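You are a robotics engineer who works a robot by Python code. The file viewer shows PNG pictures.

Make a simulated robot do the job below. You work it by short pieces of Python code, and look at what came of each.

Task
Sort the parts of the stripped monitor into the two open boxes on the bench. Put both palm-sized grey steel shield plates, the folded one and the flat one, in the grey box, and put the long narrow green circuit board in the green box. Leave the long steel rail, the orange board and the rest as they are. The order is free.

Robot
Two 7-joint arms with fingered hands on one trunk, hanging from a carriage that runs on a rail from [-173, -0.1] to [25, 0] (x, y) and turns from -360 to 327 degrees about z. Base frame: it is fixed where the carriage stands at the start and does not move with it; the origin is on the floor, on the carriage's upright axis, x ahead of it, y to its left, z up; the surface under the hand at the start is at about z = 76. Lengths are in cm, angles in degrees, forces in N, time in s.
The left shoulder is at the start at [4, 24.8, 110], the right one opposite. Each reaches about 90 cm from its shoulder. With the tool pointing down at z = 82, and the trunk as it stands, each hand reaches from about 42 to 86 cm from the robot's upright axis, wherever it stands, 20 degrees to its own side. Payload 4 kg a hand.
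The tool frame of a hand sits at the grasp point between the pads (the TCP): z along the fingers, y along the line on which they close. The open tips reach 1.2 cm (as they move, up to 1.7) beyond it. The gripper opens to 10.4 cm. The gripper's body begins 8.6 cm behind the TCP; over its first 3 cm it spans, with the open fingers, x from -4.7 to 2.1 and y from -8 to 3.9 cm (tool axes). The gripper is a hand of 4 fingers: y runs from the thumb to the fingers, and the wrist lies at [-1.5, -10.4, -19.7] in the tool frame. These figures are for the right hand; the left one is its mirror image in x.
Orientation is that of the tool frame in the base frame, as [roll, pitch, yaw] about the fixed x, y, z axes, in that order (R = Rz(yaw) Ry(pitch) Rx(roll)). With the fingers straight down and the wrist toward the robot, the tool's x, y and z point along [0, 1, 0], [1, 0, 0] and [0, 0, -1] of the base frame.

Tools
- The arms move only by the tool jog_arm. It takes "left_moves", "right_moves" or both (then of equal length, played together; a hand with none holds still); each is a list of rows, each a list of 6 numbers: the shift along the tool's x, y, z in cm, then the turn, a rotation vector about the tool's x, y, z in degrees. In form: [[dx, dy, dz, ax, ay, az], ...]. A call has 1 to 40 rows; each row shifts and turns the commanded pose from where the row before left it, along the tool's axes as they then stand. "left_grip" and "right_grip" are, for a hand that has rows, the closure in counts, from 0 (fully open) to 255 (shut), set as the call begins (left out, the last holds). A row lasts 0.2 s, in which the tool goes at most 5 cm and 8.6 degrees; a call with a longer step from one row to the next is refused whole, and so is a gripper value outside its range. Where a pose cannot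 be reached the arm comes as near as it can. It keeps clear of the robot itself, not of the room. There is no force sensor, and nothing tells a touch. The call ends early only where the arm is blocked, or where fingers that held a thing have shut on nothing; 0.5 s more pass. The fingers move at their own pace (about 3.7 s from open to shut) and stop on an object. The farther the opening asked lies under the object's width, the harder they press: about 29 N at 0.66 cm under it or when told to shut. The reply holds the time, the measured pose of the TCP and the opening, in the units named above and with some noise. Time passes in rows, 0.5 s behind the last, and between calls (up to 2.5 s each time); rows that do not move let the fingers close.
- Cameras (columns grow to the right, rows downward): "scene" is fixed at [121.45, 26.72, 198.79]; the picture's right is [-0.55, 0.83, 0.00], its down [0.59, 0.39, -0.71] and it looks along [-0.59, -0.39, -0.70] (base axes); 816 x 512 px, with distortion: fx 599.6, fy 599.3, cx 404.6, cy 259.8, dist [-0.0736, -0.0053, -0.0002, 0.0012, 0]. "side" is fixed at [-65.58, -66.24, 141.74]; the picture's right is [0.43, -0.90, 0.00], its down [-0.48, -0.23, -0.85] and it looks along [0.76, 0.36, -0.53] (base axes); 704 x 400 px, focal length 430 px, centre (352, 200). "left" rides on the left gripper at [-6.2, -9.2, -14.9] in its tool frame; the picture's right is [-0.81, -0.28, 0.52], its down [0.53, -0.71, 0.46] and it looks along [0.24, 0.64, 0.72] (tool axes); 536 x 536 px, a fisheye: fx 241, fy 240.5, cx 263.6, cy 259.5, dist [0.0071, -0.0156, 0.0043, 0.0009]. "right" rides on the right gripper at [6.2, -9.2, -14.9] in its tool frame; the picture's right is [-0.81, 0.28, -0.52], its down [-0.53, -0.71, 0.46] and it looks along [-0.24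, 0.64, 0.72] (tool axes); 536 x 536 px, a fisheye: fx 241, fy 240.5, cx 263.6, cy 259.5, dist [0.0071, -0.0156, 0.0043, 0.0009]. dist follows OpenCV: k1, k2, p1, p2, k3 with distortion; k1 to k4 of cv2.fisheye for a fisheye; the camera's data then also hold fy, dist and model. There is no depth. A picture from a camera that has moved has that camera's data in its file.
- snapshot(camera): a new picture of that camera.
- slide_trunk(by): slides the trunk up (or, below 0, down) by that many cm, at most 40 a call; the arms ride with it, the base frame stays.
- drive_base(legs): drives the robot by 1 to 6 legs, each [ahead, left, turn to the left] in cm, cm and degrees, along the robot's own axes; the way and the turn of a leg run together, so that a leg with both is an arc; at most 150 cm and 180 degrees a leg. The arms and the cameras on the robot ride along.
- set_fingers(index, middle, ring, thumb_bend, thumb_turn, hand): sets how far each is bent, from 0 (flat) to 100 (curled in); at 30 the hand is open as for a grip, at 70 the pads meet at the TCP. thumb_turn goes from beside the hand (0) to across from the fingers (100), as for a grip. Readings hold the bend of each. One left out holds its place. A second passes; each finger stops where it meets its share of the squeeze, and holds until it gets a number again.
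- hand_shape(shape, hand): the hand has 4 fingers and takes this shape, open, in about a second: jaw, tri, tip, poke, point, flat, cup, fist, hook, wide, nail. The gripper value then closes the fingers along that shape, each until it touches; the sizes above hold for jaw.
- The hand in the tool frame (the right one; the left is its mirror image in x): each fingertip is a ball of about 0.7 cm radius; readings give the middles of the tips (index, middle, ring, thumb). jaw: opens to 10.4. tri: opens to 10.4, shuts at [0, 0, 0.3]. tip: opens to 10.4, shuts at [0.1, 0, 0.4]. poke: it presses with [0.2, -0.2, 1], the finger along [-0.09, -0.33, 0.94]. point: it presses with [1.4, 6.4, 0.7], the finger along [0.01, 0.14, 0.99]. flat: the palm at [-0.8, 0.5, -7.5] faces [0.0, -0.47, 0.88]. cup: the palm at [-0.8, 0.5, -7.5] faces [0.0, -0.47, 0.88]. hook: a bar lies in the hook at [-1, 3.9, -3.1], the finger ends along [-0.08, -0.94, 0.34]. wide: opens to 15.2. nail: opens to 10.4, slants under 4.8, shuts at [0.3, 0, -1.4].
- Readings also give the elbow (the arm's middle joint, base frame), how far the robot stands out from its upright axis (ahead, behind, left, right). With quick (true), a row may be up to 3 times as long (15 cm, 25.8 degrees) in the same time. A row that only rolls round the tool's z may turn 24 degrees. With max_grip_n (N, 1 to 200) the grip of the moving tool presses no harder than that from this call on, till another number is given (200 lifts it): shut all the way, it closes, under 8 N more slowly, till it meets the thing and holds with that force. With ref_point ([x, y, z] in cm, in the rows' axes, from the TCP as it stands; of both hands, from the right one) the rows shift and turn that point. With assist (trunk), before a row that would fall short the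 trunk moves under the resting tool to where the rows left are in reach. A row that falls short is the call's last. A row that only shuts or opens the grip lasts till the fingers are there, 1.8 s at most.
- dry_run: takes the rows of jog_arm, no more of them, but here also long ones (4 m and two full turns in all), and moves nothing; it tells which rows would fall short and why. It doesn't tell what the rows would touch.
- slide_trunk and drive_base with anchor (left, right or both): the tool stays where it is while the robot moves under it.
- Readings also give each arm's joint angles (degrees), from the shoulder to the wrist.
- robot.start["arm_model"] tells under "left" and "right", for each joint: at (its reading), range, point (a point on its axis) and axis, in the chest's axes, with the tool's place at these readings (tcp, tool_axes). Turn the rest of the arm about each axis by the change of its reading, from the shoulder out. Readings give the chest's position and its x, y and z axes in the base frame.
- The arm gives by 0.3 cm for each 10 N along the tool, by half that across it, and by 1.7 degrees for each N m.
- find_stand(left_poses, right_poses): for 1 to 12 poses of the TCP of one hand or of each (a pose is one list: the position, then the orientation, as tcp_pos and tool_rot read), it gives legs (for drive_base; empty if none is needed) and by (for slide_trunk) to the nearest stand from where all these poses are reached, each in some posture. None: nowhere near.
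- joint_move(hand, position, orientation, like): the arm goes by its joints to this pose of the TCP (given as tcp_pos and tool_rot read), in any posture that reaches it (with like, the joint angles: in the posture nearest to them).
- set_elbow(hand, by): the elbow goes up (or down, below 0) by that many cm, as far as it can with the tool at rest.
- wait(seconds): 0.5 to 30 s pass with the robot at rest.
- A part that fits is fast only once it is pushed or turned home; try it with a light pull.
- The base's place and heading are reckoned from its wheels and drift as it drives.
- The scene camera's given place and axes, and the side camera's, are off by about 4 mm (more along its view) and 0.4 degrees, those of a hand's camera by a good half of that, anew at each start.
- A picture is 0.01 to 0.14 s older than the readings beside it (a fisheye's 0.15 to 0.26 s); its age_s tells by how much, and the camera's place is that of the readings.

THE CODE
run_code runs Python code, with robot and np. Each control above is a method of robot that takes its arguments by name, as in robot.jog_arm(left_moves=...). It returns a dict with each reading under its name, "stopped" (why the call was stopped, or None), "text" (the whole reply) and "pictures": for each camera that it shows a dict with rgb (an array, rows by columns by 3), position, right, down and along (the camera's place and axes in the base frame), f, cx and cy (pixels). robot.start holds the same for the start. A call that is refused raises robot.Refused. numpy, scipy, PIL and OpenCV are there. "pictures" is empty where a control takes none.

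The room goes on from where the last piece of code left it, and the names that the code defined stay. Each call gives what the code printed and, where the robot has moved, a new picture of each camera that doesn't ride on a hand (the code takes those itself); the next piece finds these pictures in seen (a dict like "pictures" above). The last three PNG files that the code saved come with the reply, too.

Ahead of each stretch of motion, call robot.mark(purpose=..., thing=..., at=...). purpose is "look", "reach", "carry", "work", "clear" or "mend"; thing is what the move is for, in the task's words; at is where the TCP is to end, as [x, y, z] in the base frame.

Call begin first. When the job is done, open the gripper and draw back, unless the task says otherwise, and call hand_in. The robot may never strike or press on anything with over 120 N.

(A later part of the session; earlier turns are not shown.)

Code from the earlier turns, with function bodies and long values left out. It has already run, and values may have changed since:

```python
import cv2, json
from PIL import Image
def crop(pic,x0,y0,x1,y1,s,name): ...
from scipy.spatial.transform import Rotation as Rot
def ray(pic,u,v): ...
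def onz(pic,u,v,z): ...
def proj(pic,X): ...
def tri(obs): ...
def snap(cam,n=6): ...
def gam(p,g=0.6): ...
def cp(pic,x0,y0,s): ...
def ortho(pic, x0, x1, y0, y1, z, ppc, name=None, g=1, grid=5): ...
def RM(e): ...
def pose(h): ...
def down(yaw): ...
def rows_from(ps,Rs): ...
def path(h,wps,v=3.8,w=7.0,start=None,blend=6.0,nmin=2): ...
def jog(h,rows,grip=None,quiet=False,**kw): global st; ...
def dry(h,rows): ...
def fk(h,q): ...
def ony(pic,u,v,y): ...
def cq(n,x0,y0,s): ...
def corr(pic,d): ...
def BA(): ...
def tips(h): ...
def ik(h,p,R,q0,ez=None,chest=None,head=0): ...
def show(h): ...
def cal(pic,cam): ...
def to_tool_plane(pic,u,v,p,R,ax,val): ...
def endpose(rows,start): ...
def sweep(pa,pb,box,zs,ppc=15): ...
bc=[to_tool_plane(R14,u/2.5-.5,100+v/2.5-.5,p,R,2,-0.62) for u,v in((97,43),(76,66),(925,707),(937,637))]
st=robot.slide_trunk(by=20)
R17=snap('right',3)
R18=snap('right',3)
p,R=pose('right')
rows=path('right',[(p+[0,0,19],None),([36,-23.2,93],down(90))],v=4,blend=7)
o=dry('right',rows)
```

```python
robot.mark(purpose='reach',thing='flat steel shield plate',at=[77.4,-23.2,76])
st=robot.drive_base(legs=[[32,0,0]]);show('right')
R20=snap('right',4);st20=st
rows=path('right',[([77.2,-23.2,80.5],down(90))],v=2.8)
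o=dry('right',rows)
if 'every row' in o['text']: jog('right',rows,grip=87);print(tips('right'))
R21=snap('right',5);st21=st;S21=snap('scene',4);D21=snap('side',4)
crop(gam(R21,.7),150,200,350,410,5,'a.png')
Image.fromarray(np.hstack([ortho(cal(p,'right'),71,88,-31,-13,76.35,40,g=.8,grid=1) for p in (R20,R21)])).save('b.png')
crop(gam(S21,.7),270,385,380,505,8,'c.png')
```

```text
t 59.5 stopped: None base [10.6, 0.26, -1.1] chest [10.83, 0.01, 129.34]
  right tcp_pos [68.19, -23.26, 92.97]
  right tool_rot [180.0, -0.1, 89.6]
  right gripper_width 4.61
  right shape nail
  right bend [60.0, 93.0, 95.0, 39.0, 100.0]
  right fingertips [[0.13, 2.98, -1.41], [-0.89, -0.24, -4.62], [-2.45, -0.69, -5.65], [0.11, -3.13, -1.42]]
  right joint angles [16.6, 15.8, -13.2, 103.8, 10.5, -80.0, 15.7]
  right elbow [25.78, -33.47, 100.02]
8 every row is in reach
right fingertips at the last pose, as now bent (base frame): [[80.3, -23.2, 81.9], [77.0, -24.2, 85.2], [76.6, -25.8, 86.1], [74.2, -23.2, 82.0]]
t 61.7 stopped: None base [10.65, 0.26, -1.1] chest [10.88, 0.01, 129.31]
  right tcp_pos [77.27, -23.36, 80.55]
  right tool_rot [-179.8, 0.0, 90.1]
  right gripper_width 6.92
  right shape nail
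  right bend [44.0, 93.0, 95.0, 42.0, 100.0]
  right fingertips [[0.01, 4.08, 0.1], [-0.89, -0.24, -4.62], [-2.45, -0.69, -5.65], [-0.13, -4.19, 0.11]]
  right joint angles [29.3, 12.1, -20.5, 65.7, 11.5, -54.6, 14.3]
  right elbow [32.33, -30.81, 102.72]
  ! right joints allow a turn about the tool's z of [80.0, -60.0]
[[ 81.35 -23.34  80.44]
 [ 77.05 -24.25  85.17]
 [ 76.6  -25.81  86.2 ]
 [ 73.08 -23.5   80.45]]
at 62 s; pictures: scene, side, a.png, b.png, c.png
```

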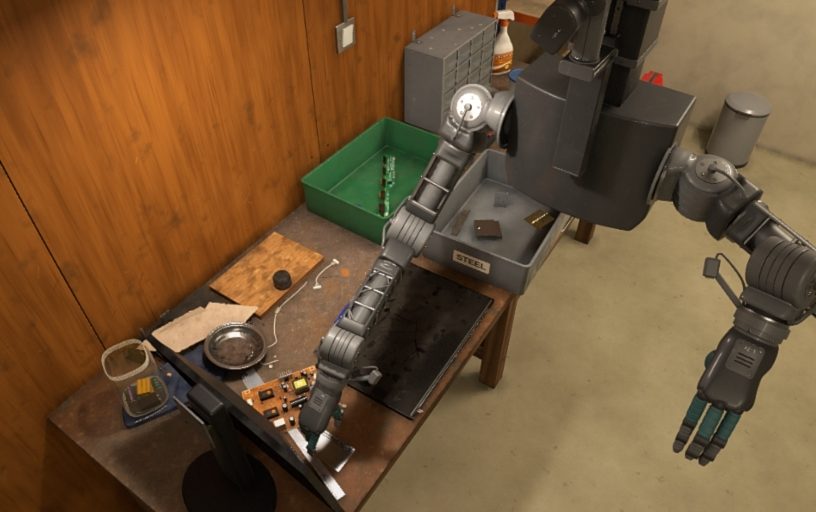

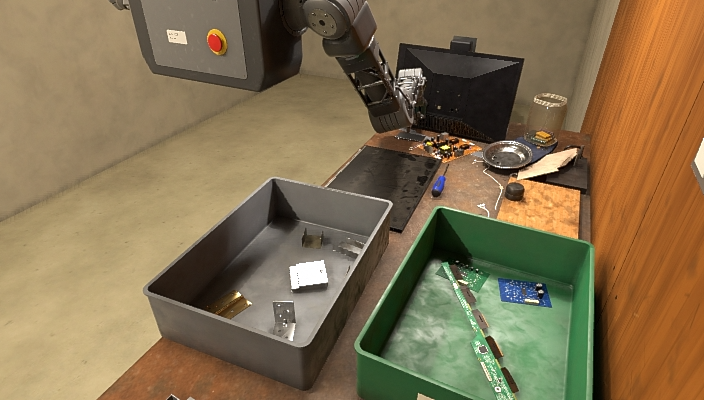

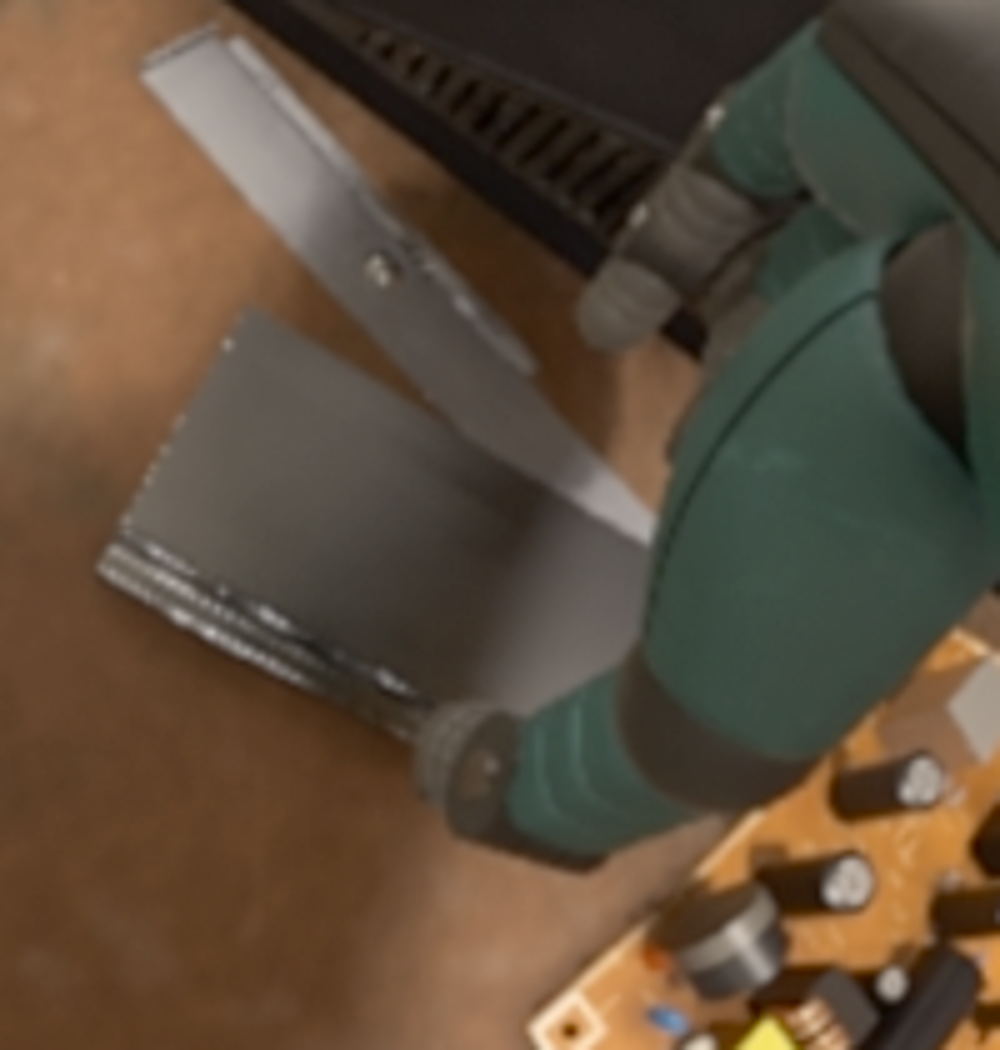

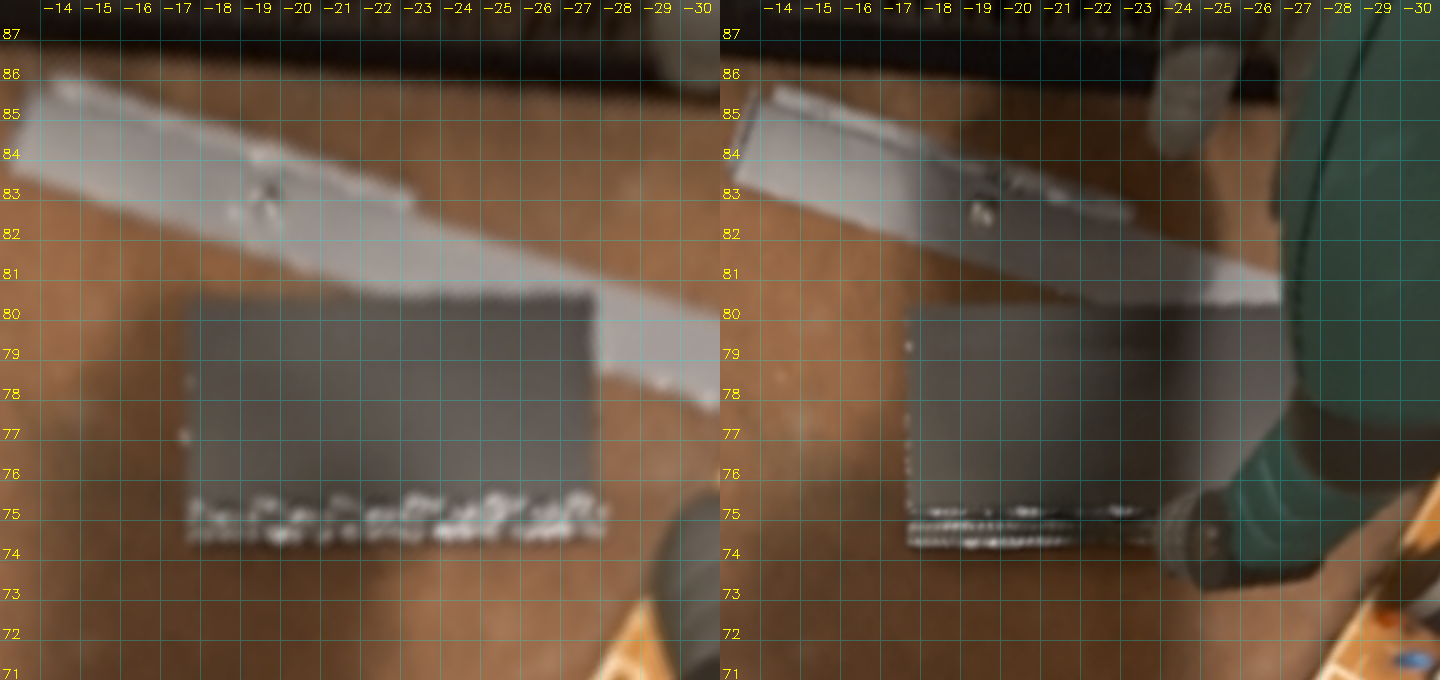

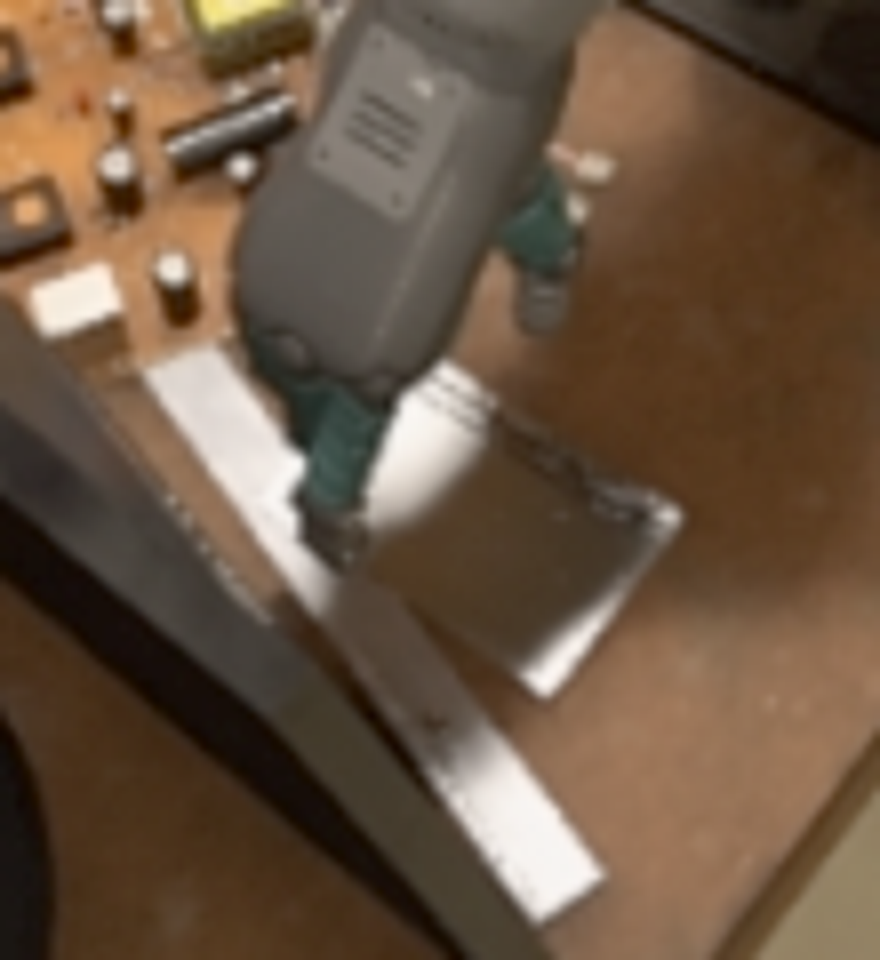

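```python
RP=down(90)*Rot.from_euler('x',-0.8,degrees=True)
jog('right',path('right',[([77.35,-23.05,77.3],RP)],v=1.5),grip=106);print(tips('right'))
R22=snap('right',5);st22=st
def overlay(pic,pts,x0,y0,x1,y1,s,name,g=.6):
    im=np.array(Image.fromarray(gam(pic,g)).crop((x0,y0,x1,y1)).resize((int((x1-x0)*s),int((y1-y0)*s)),Image.BICUBIC))
    for u,v in (proj(cal(pic,'right'),pts)+.5-[x0,y0])*s: cv2.circle(im,(int(u),int(v)),4,(255,0,0),-1)
    Image.fromarray(im).save(name)
t=tips('right')[[0,3]];t2=t.copy();t2[:,2]=76.25
overlay(R22,np.vstack([t,t2]),160,230,330,400,6,'a.png')
ortho(cal(R22,'right'),71,85,-29,-15,76.35,60,'b.png',g=.7,grid=1);
```

```text
t 63.2 stopped: None base [10.65, 0.26, -1.1] chest [10.87, 0.01, 129.33]
  right tcp_pos [77.29, -22.91, 77.35]
  right tool_rot [179.2, 0.0, 90.2]
  right gripper_width 6.05
  right shape nail
  right bend [50.0, 93.0, 95.0, 38.0, 100.0]
  right fingertips [[0.0, 3.65, -0.38], [-0.91, -0.4, -4.72], [-2.52, -0.73, -5.52], [0.05, -3.74, -0.51]]
  right joint angles [29.7, 12.8, -24.6, 60.6, 11.9, -47.9, 17.3]
  right elbow [32.4, -31.33, 102.96]
  ! right joints allow a turn about the tool's z of [70.0, -60.0]
[[ 80.93 -22.9   77.78]
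 [ 76.83 -23.82  82.06]
 [ 76.49 -25.43  82.86]
 [ 73.54 -22.87  77.81]]
at 63 s; pictures: scene, side, a.png, b.png
```

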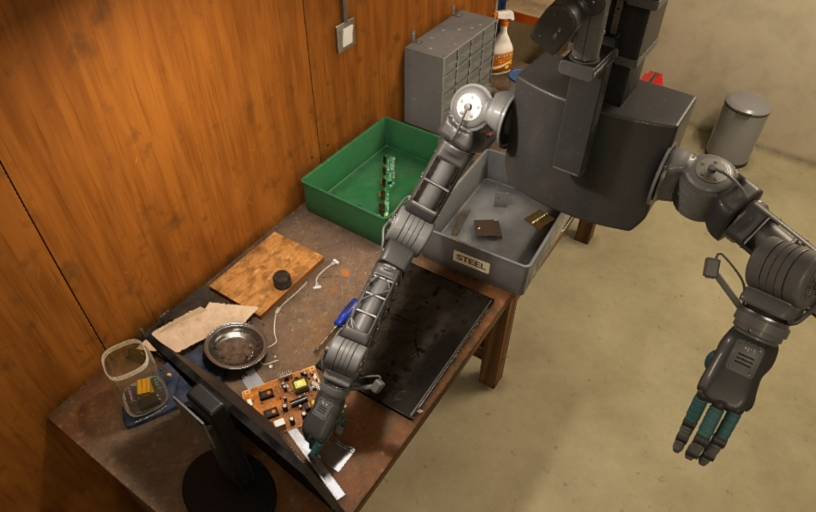

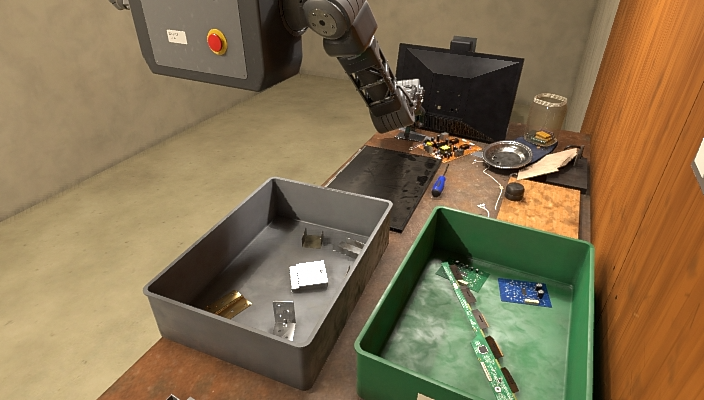

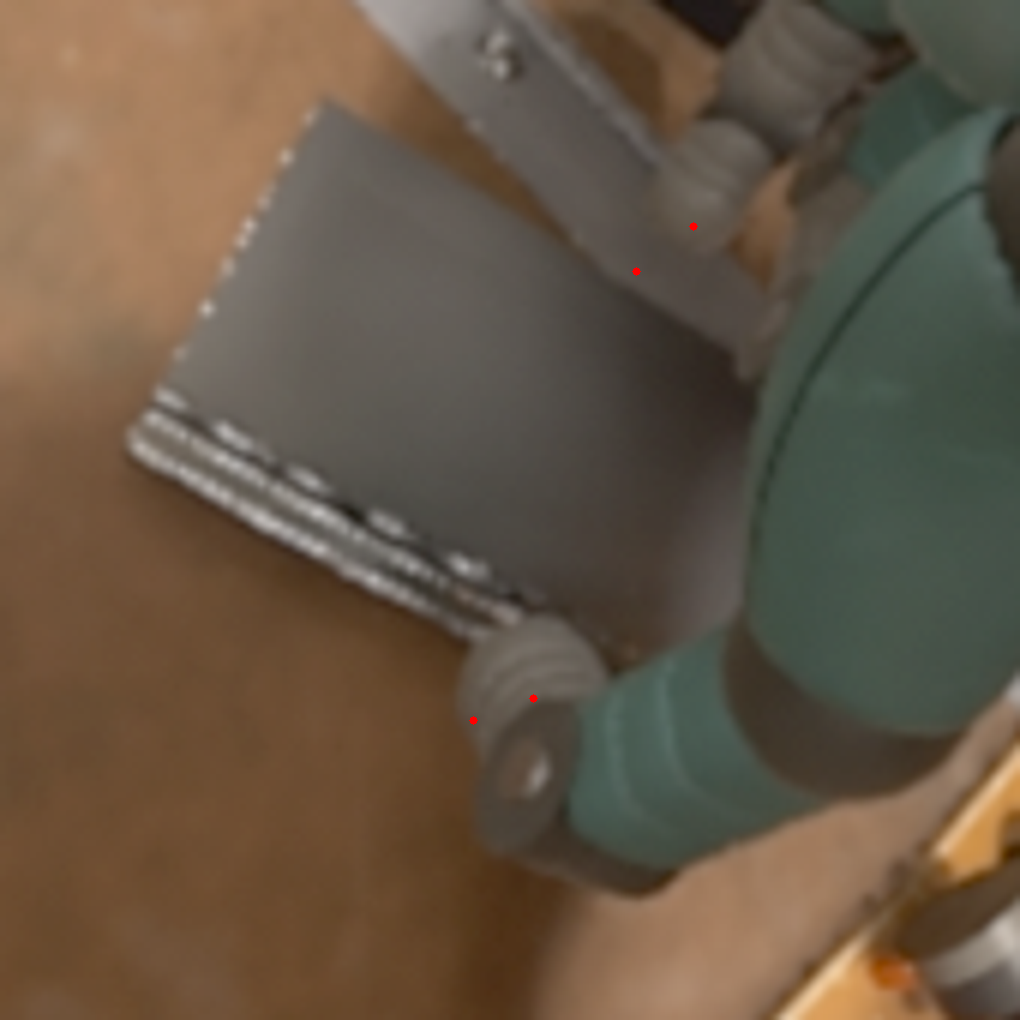

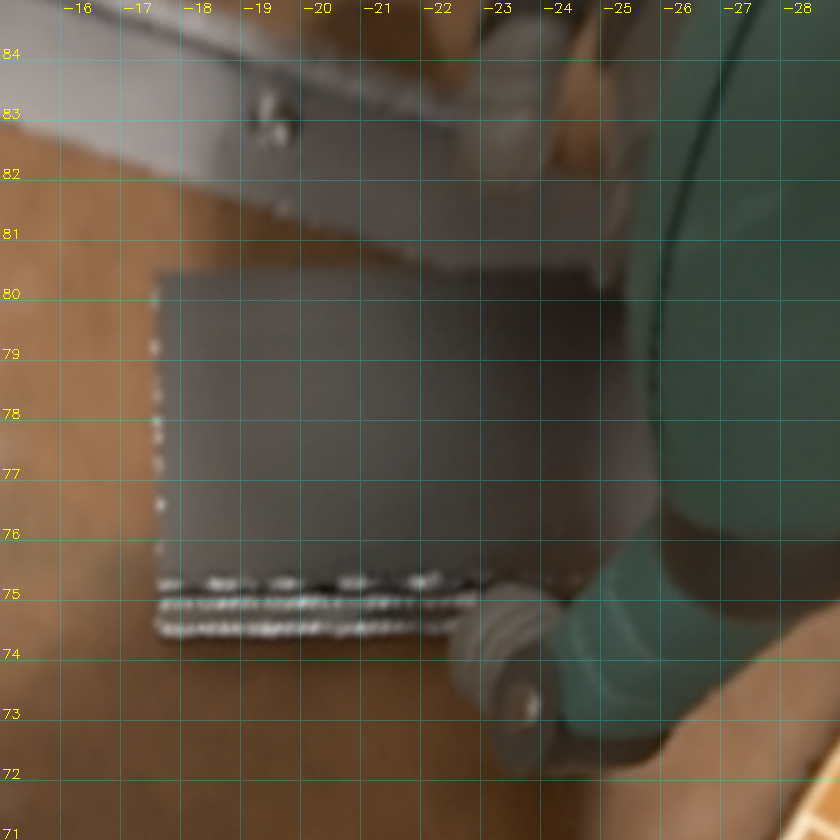

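```python
jog('right',[[-0.06,0.03,0.55,-0.3,0,0],[-0.06,0.03,0.4,-0.3,0,0]]);print(tips('right'))
R23=snap('right',4)
t=tips('right')[[0,3]];t2=t.copy();t2[:,2]=76.25
overlay(R23,np.vstack([t,t2]),160,230,330,400,6,'a.png')
```

```text
t 63.9 stopped: None base [10.65, 0.26, -1.1] chest [10.84, 0.11, 129.35]
  right tcp_pos [77.48, -23.02, 76.39]
  right tool_rot [178.4, 0.2, 90.1]
  right gripper_width 6.04
  right shape nail
  right bend [50.0, 93.0, 95.0, 38.0, 100.0]
  right fingertips [[0.0, 3.65, -0.38], [-0.91, -0.4, -4.72], [-2.52, -0.73, -5.52], [-0.02, -3.89, -0.62]]
  right joint angles [30.0, 12.3, -24.7, 58.5, 11.3, -45.7, 17.4]
  right elbow [32.7, -30.94, 102.97]
  ! right joints allow a turn about the tool's z of [70.0, -50.0]
[[ 81.12 -23.01  76.87]
 [ 76.95 -23.91  81.1 ]
 [ 76.6  -25.52  81.9 ]
 [ 73.57 -23.05  76.9 ]]
at 64 s; pictures: scene, side, a.png
```

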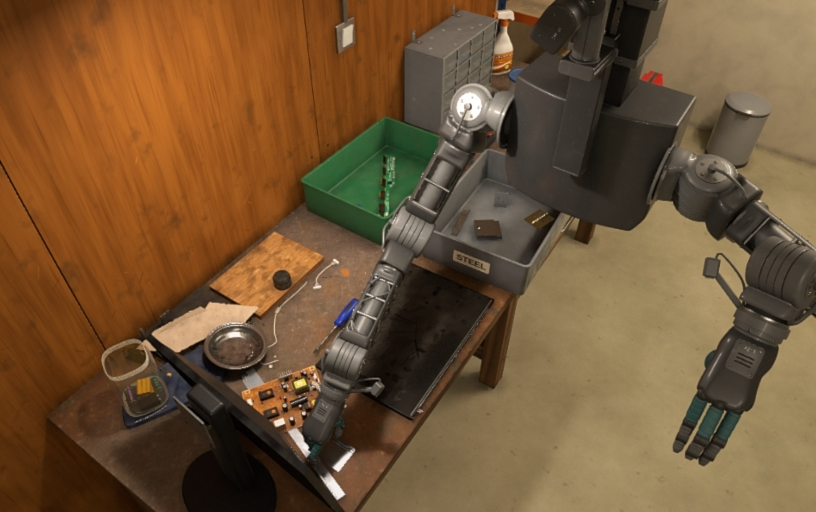

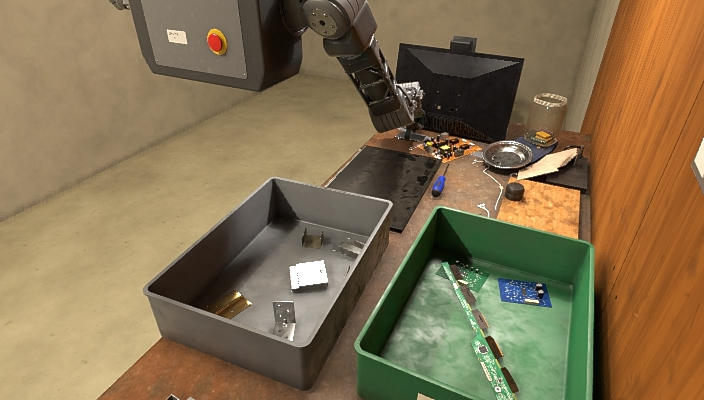

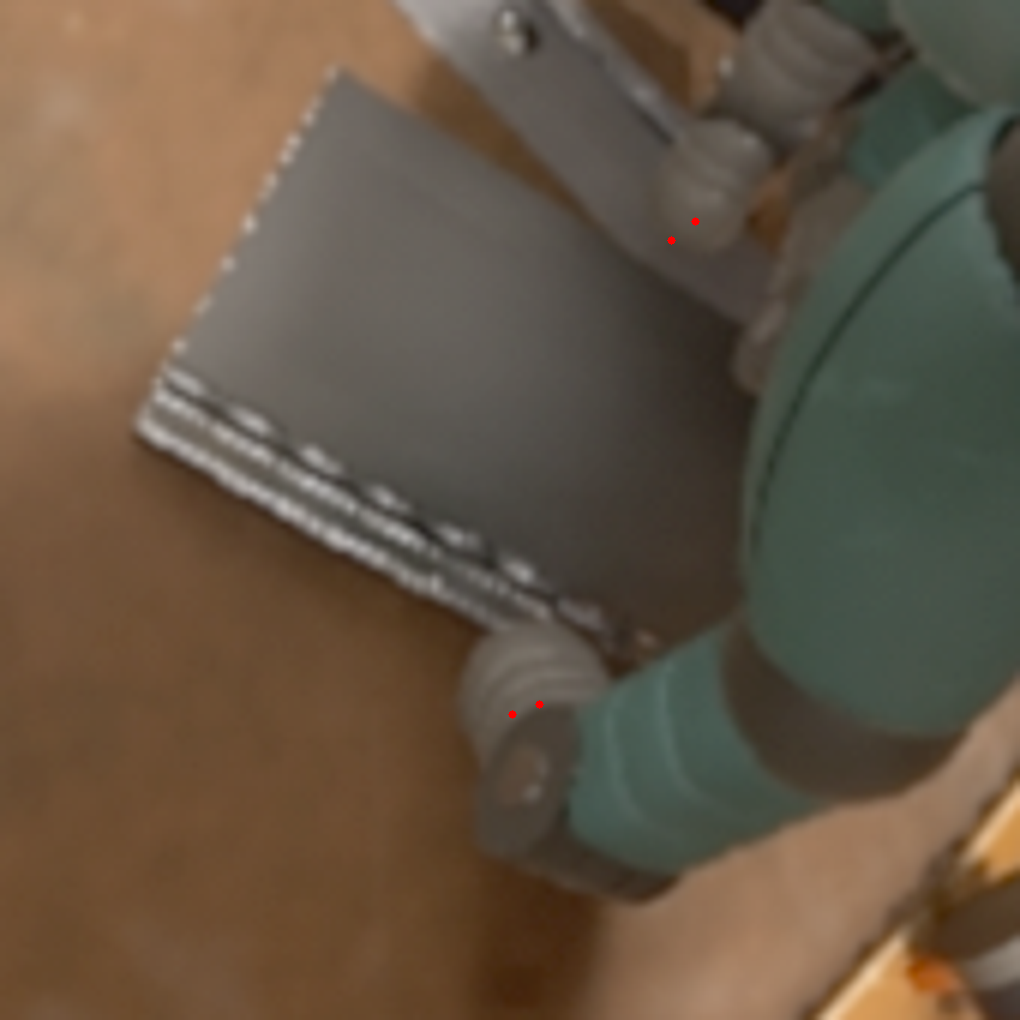

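```python
jog('right',[[0,0,0.4,0,0,0],[0,0,0.2,0,0,0],[0,0,0.1,0,0,0],[0]*6,[0]*6,[0]*6],grip=255,max_grip_n=5);print(tips('right'))
R24=snap('right',4)
t=tips('right')[[0,3]]
overlay(R24,t,160,230,330,400,6,'a.png')
```

```text
t 65.5 stopped: None base [10.65, 0.26, -1.1] chest [10.83, 0.12, 129.34]
  right tcp_pos [77.46, -23.12, 75.62]
  right tool_rot [178.4, 0.2, 90.1]
  right gripper_width 2.67
  right shape nail
  right bend [73.0, 93.0, 95.0, 43.0, 100.0]
  right fingertips [[0.31, 1.45, -1.29], [-0.91, -0.4, -4.72], [-2.52, -0.73, -5.52], [0.13, -2.78, -1.48]]
  right joint angles [30.1, 11.9, -24.8, 56.8, 11.1, -44.1, 17.3]
  right elbow [32.67, -30.82, 103.08]
  ! right joints allow a turn about the tool's z of [70.0, -50.0]
[[ 78.87 -22.8   76.95]
 [ 76.93 -24.01  80.33]
 [ 76.58 -25.62  81.13]
 [ 74.64 -22.99  77.02]]
at 66 s; pictures: scene, side, a.png
```

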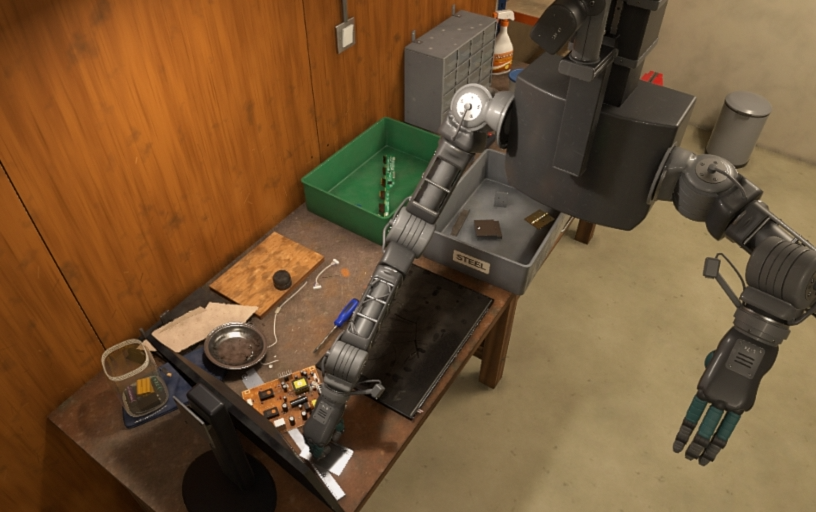

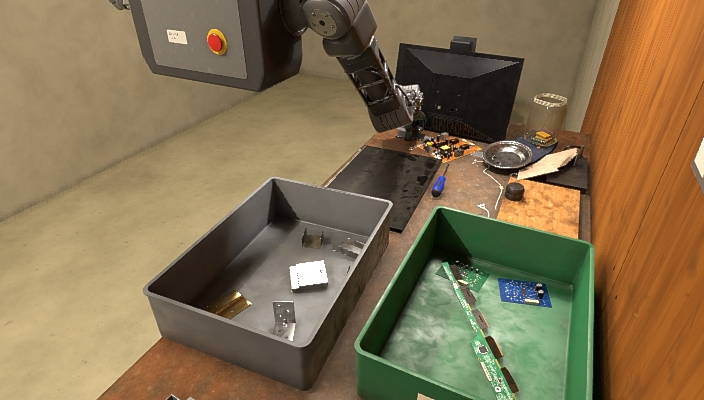

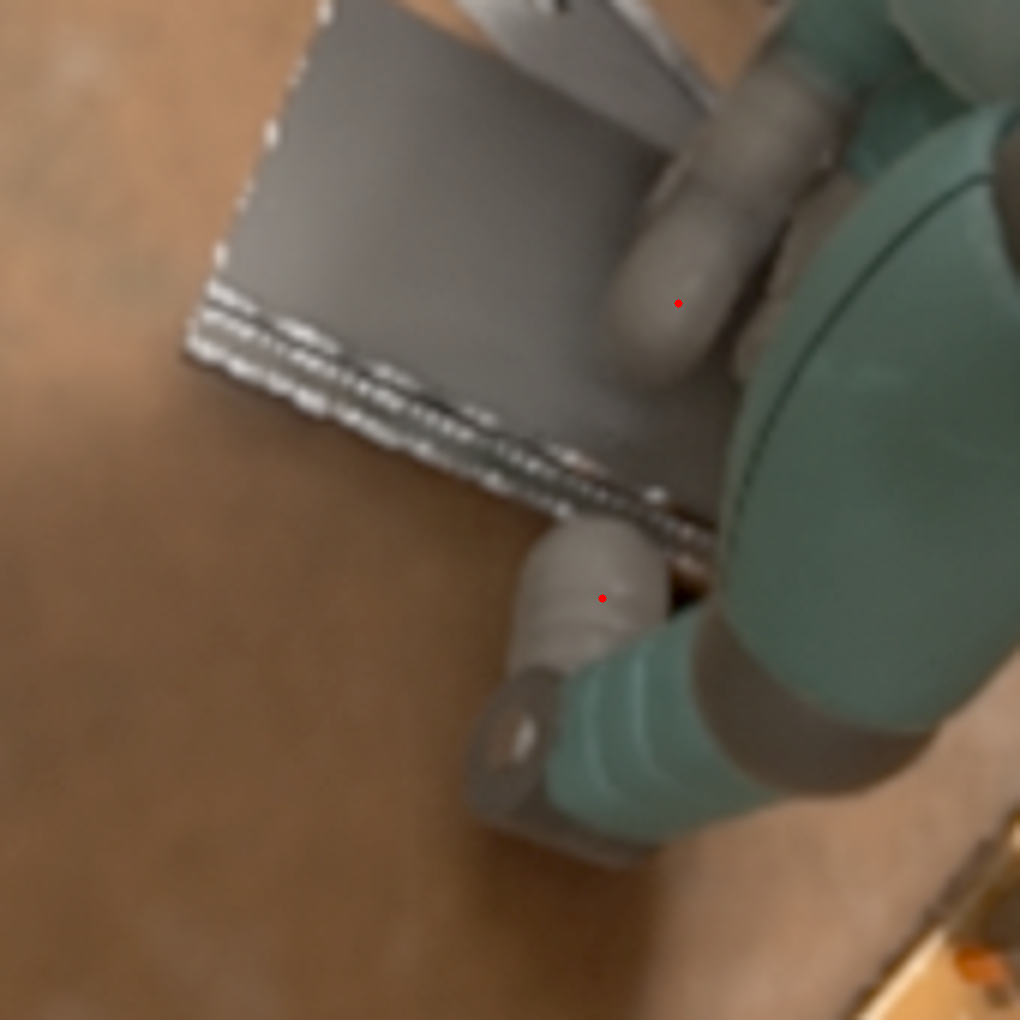

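```python
R25=snap('right',5);S25=snap('scene',4);D25=snap('side',4)
crop(gam(R25,.6),170,200,340,370,6,'a.png')
ortho(cal(R25,'right'),71,88,-29,-12,76.3,50,'b.png',g=.7,grid=1)
crop(gam(S25,.7),270,385,380,505,8,'c.png')
print(robot.dry_run(right_moves=[[0]*6])['text'])
```

```text
every row is in reach
right fingertips at the last pose, as now bent (base frame): [[77.8, -22.7, 77.0], [76.9, -24.0, 80.4], [76.6, -25.6, 81.2], [75.9, -22.9, 77.0]]
at 67 s; pictures: scene, side, a.png, b.png, c.png
```

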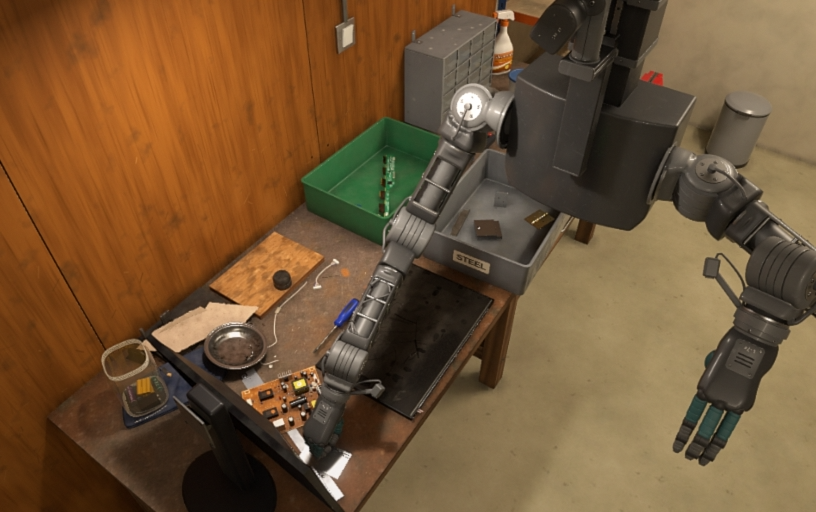

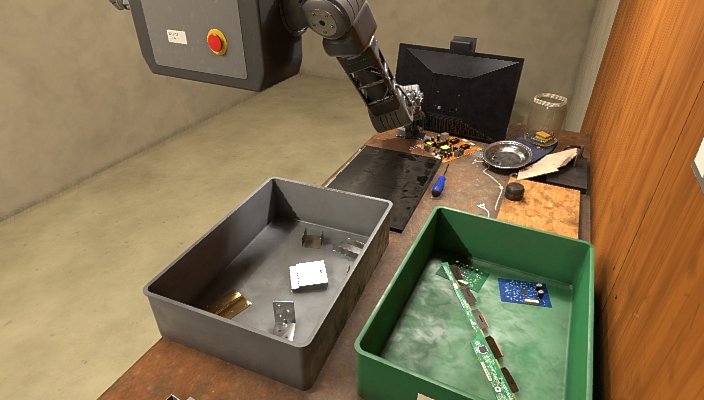

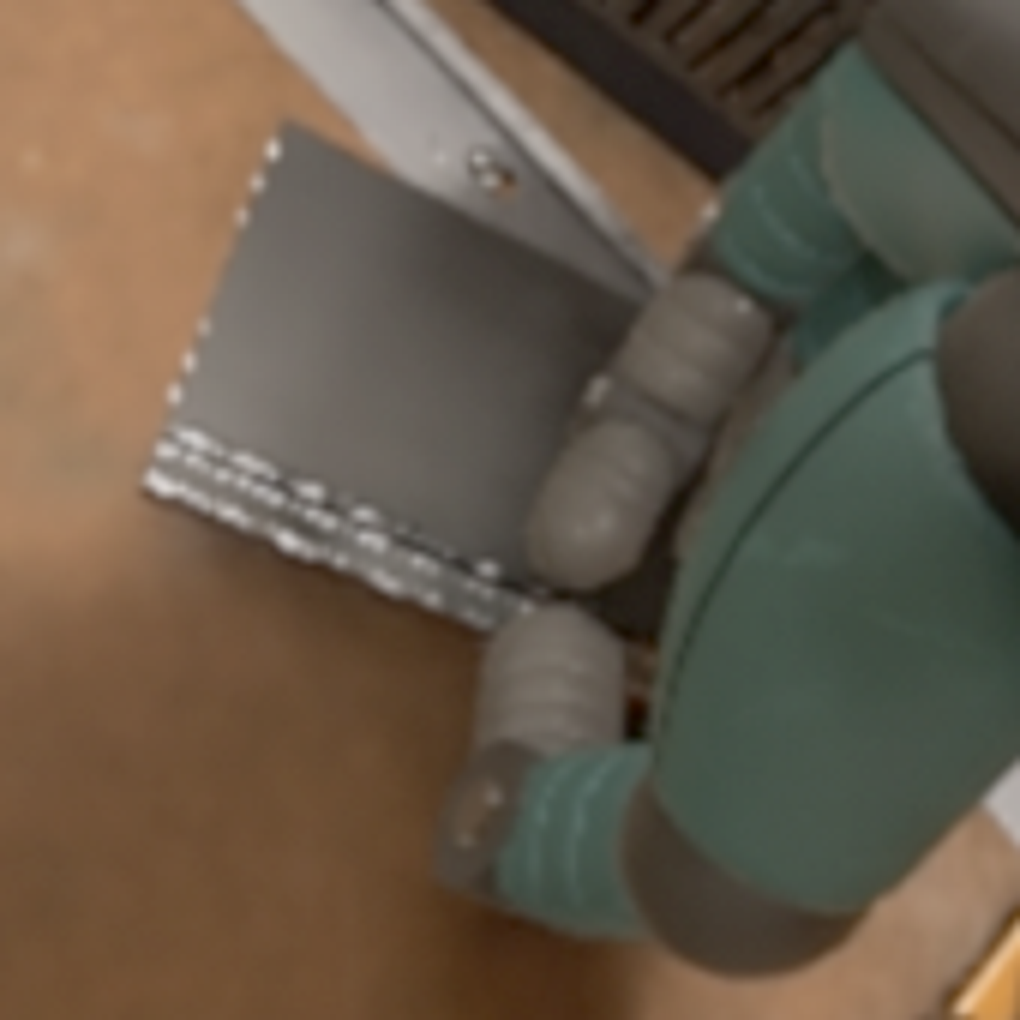

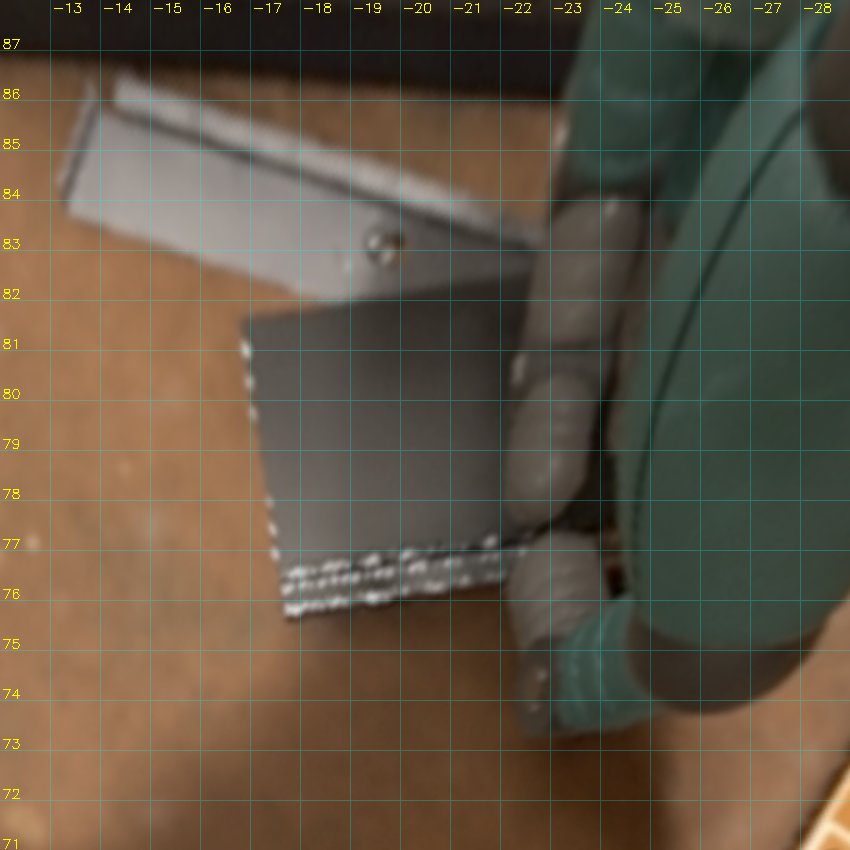

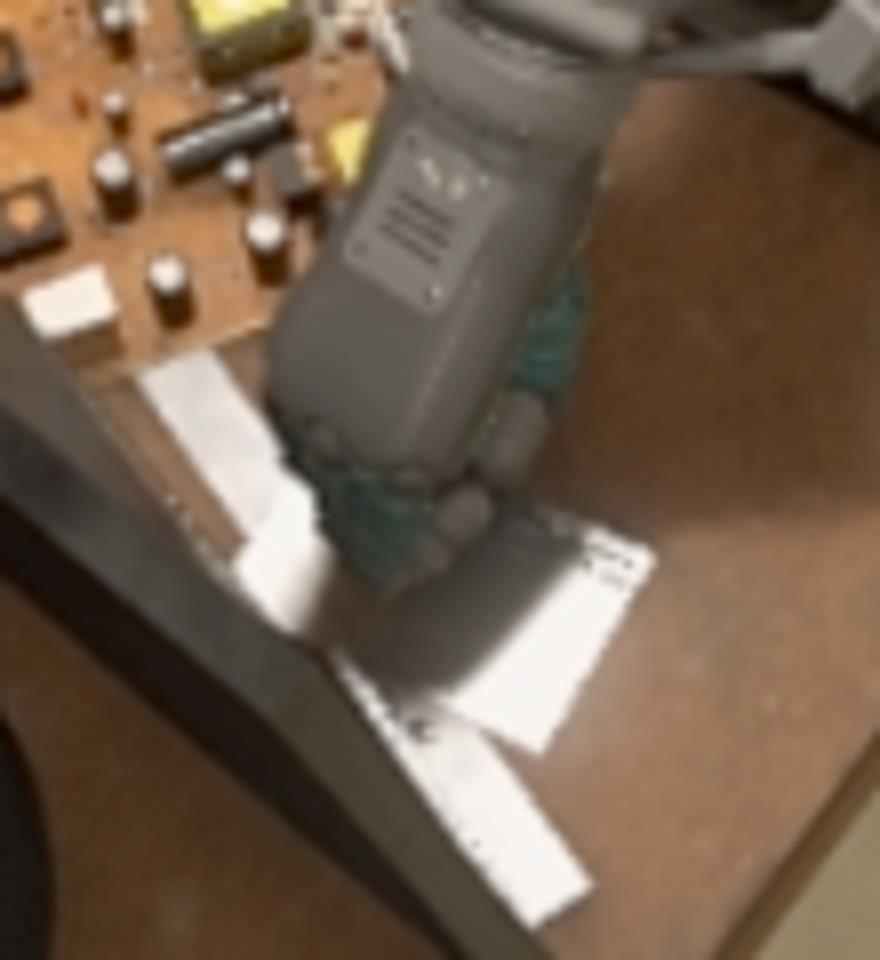

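```python
robot.mark(purpose='carry',thing='flat steel shield plate',at=[-4,-16,77])
jog('right',[[0,-0.05,-0.3,0,0,0],[0,-0.15,-0.5,0,0,0],[0,-0.3,-0.6,0,0,0],[0,-0.3,-0.5,0,0,0]],max_grip_n=7);print(tips('right'))
R26=snap('right',4);S26=snap('scene',4);D26=snap('side',4)
crop(gam(R26,.6),170,200,340,370,6,'a.png')
crop(gam(D26,.6),380,100,460,155,13,'b.png')
crop(gam(S26,.7),270,385,380,505,8,'c.png')
```

```text
t 68.2 stopped: None base [10.65, 0.26, -1.0] chest [10.84, 0.13, 129.34]
  right tcp_pos [76.52, -23.13, 77.44]
  right tool_rot [178.4, 0.2, 90.1]
  right gripper_width 0.0
  right shape nail
  right bend [77.0, 99.0, 100.0, 100.0, 100.0]
  right fingertips [[0.41, 0.12, -1.44], [-0.78, -0.34, -5.61], [-2.55, -0.53, -6.28], [0.27, -1.06, -1.68]]
  right joint angles [27.7, 13.6, -24.2, 63.6, 11.1, -48.2, 18.0]
  right elbow [31.45, -31.57, 102.73]
  ! right joints allow a turn about the tool's z of [80.0, -60.0]
[[ 76.6  -22.71  78.88]
 [ 76.02 -23.89  83.04]
 [ 75.82 -25.66  83.71]
 [ 75.41 -22.86  79.09]]
at 68 s; pictures: scene, side, a.png, b.png, c.png
```

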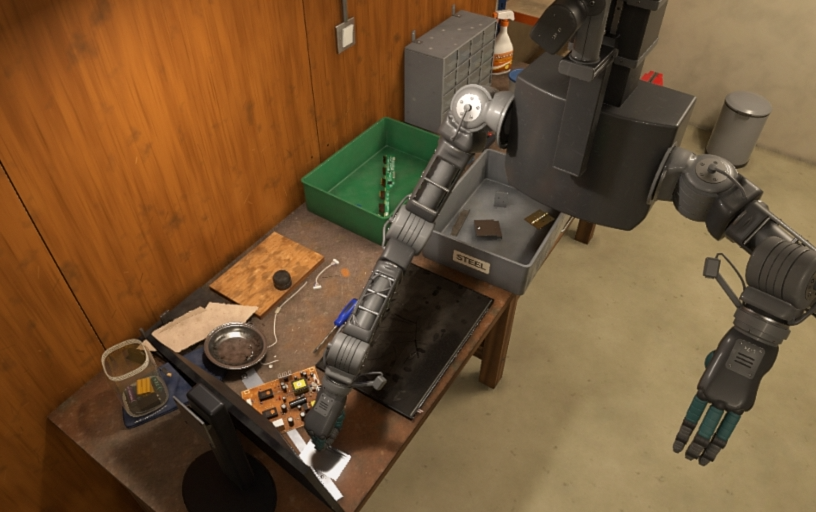

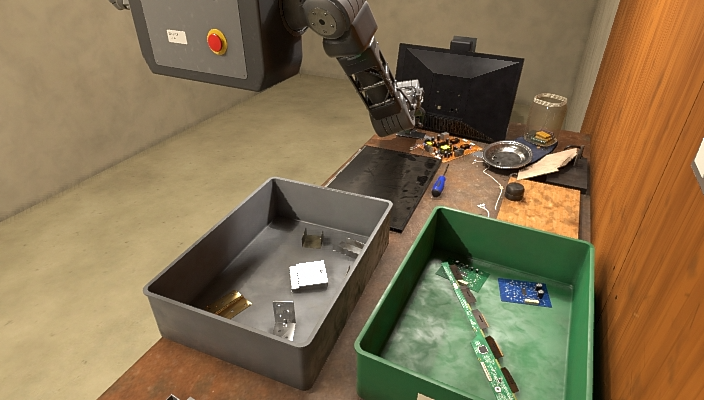

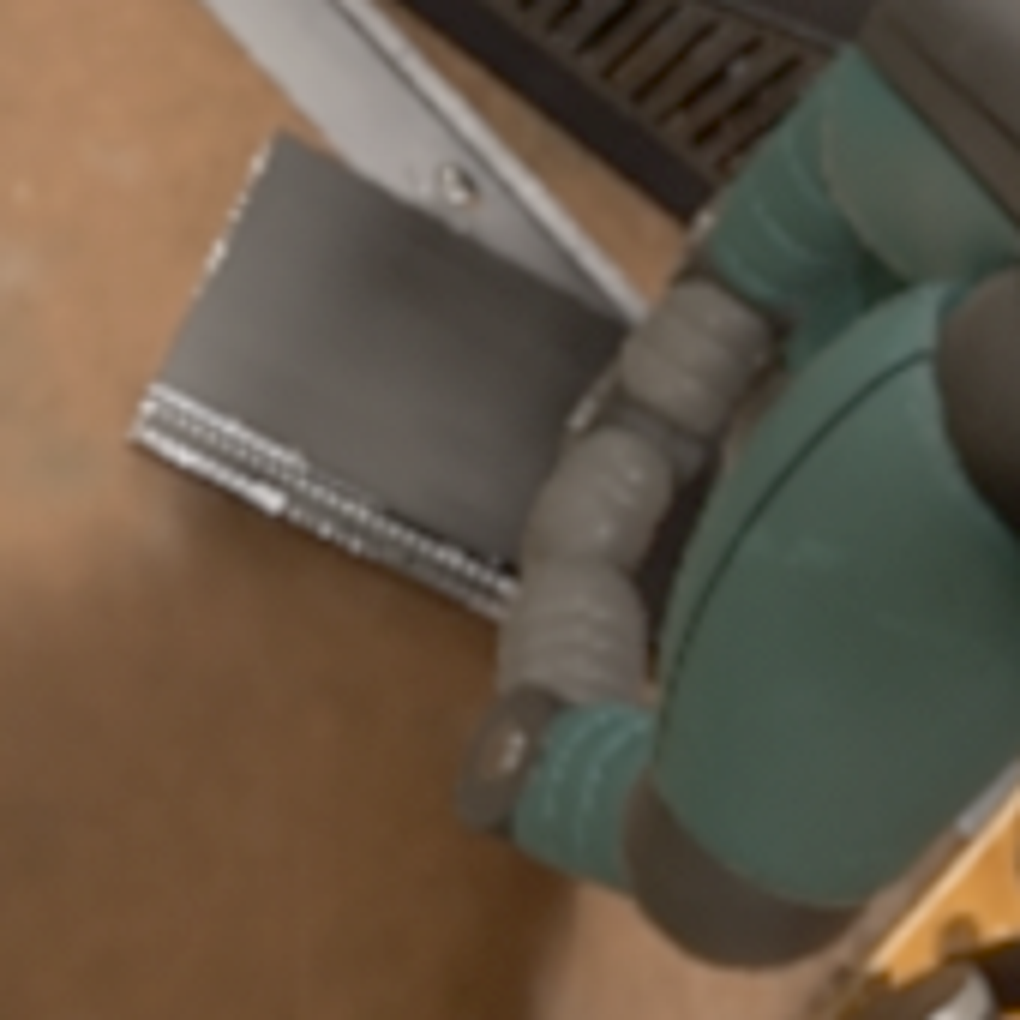

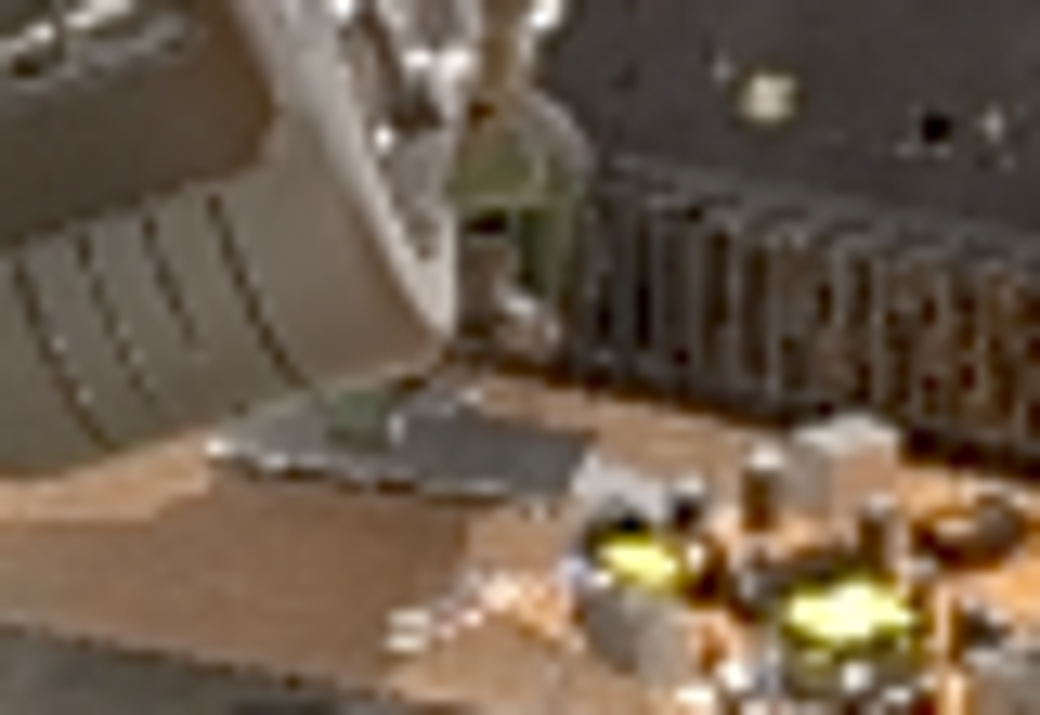

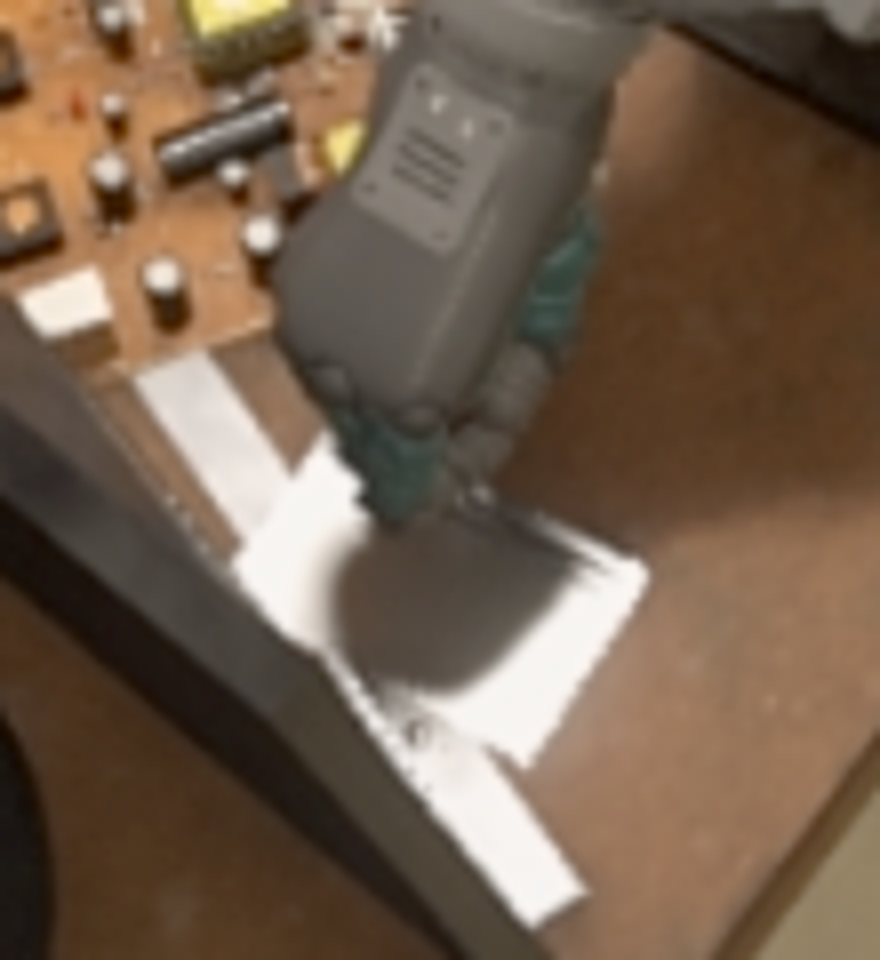

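```python
Image.fromarray(np.hstack([ortho(cal(p,c),58,88,-32,-4,76.15,25,g=.7,grid=2) for p,c in ((R26,'right'),(S26,'scene'))])).save('a.png')
for th in(55,65,75):
  for yaw in(180,188):
    RL=down(yaw)*Rot.from_euler('x',th,degrees=True)
    print(th,yaw,*ik('left',[70.5,-7,76.1],RL,np.array(st['left_joint angles'])))
    dry('left',path('left',[([70.5,3,80],RL),([70.5,-7,76.1],RL)],v=4.5,w=8))
```

```text
55 180 [ 49.87  -8.12 -53.52  26.11  54.19 -61.87 113.28] 0.0 [ 40.32  17.93 110.26] [69.    3.16 95.97]
18 every row is in reach
left fingertips at the last pose, as now bent (base frame): [[71.0, -3.9, 71.1], [69.3, -3.9, 71.0], [67.6, -3.5, 71.2], [70.4, -10.5, 80.8]]
55 188 [ 45.84  -4.89 -52.71  35.79  48.97 -62.3  126.  ] 0.0 [ 39.19  19.76 108.3 ] [67.6   2.85 95.97]
19 every row is in reach
left fingertips at the last pose, as now bent (base frame): [[70.6, -3.8, 71.2], [68.9, -4.1, 71.0], [67.2, -3.9, 71.2], [70.9, -10.5, 80.8]]
65 180 [ 47.83  -6.22 -48.66  25.22  62.73 -58.42 103.08] 0.0 [ 39.93  19.15 109.36] [69.    6.46 93.9 ]
18 every row is in reach
left fingertips at the last pose, as now bent (base frame): [[71.0, -4.8, 70.8], [69.3, -4.8, 70.6], [67.6, -4.4, 70.7], [70.4, -9.6, 81.4]]
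65 188 [ 42.36  -1.98 -48.53  38.    56.54 -57.21 117.58] 0.0 [ 38.14  21.54 106.81] [67.14  6.12 93.9 ]
19 every row is in reach
left fingertips at the last pose, as now bent (base frame): [[70.7, -4.7, 70.7], [69.0, -5.0, 70.6], [67.3, -4.8, 70.7], [70.7, -9.6, 81.4]]
75 180 [ 51.44  -9.08 -51.44  10.4   84.7  -54.58  84.56] 0.11 [ 40.8   17.47 111.1 ] [68.89  9.35 91.36]
19 every row is in reach
left fingertips at the last pose, as now bent (base frame): [[70.9, -5.8, 70.4], [69.2, -5.8, 70.3], [67.5, -5.4, 70.3], [70.3, -8.7, 81.8]]
75 188 [ 40.41  -1.28 -44.47  35.17  67.54 -52.86 104.98] 0.0 [ 37.51  22.08 106.1 ] [66.74  8.98 91.3 ]
20 every row is in reach
left fingertips at the last pose, as now bent (base frame): [[70.8, -5.7, 70.4], [69.1, -6.0, 70.3], [67.4, -5.8, 70.3], [70.6, -8.7, 81.7]]
at 68 s; pictures: scene, side, a.png
```

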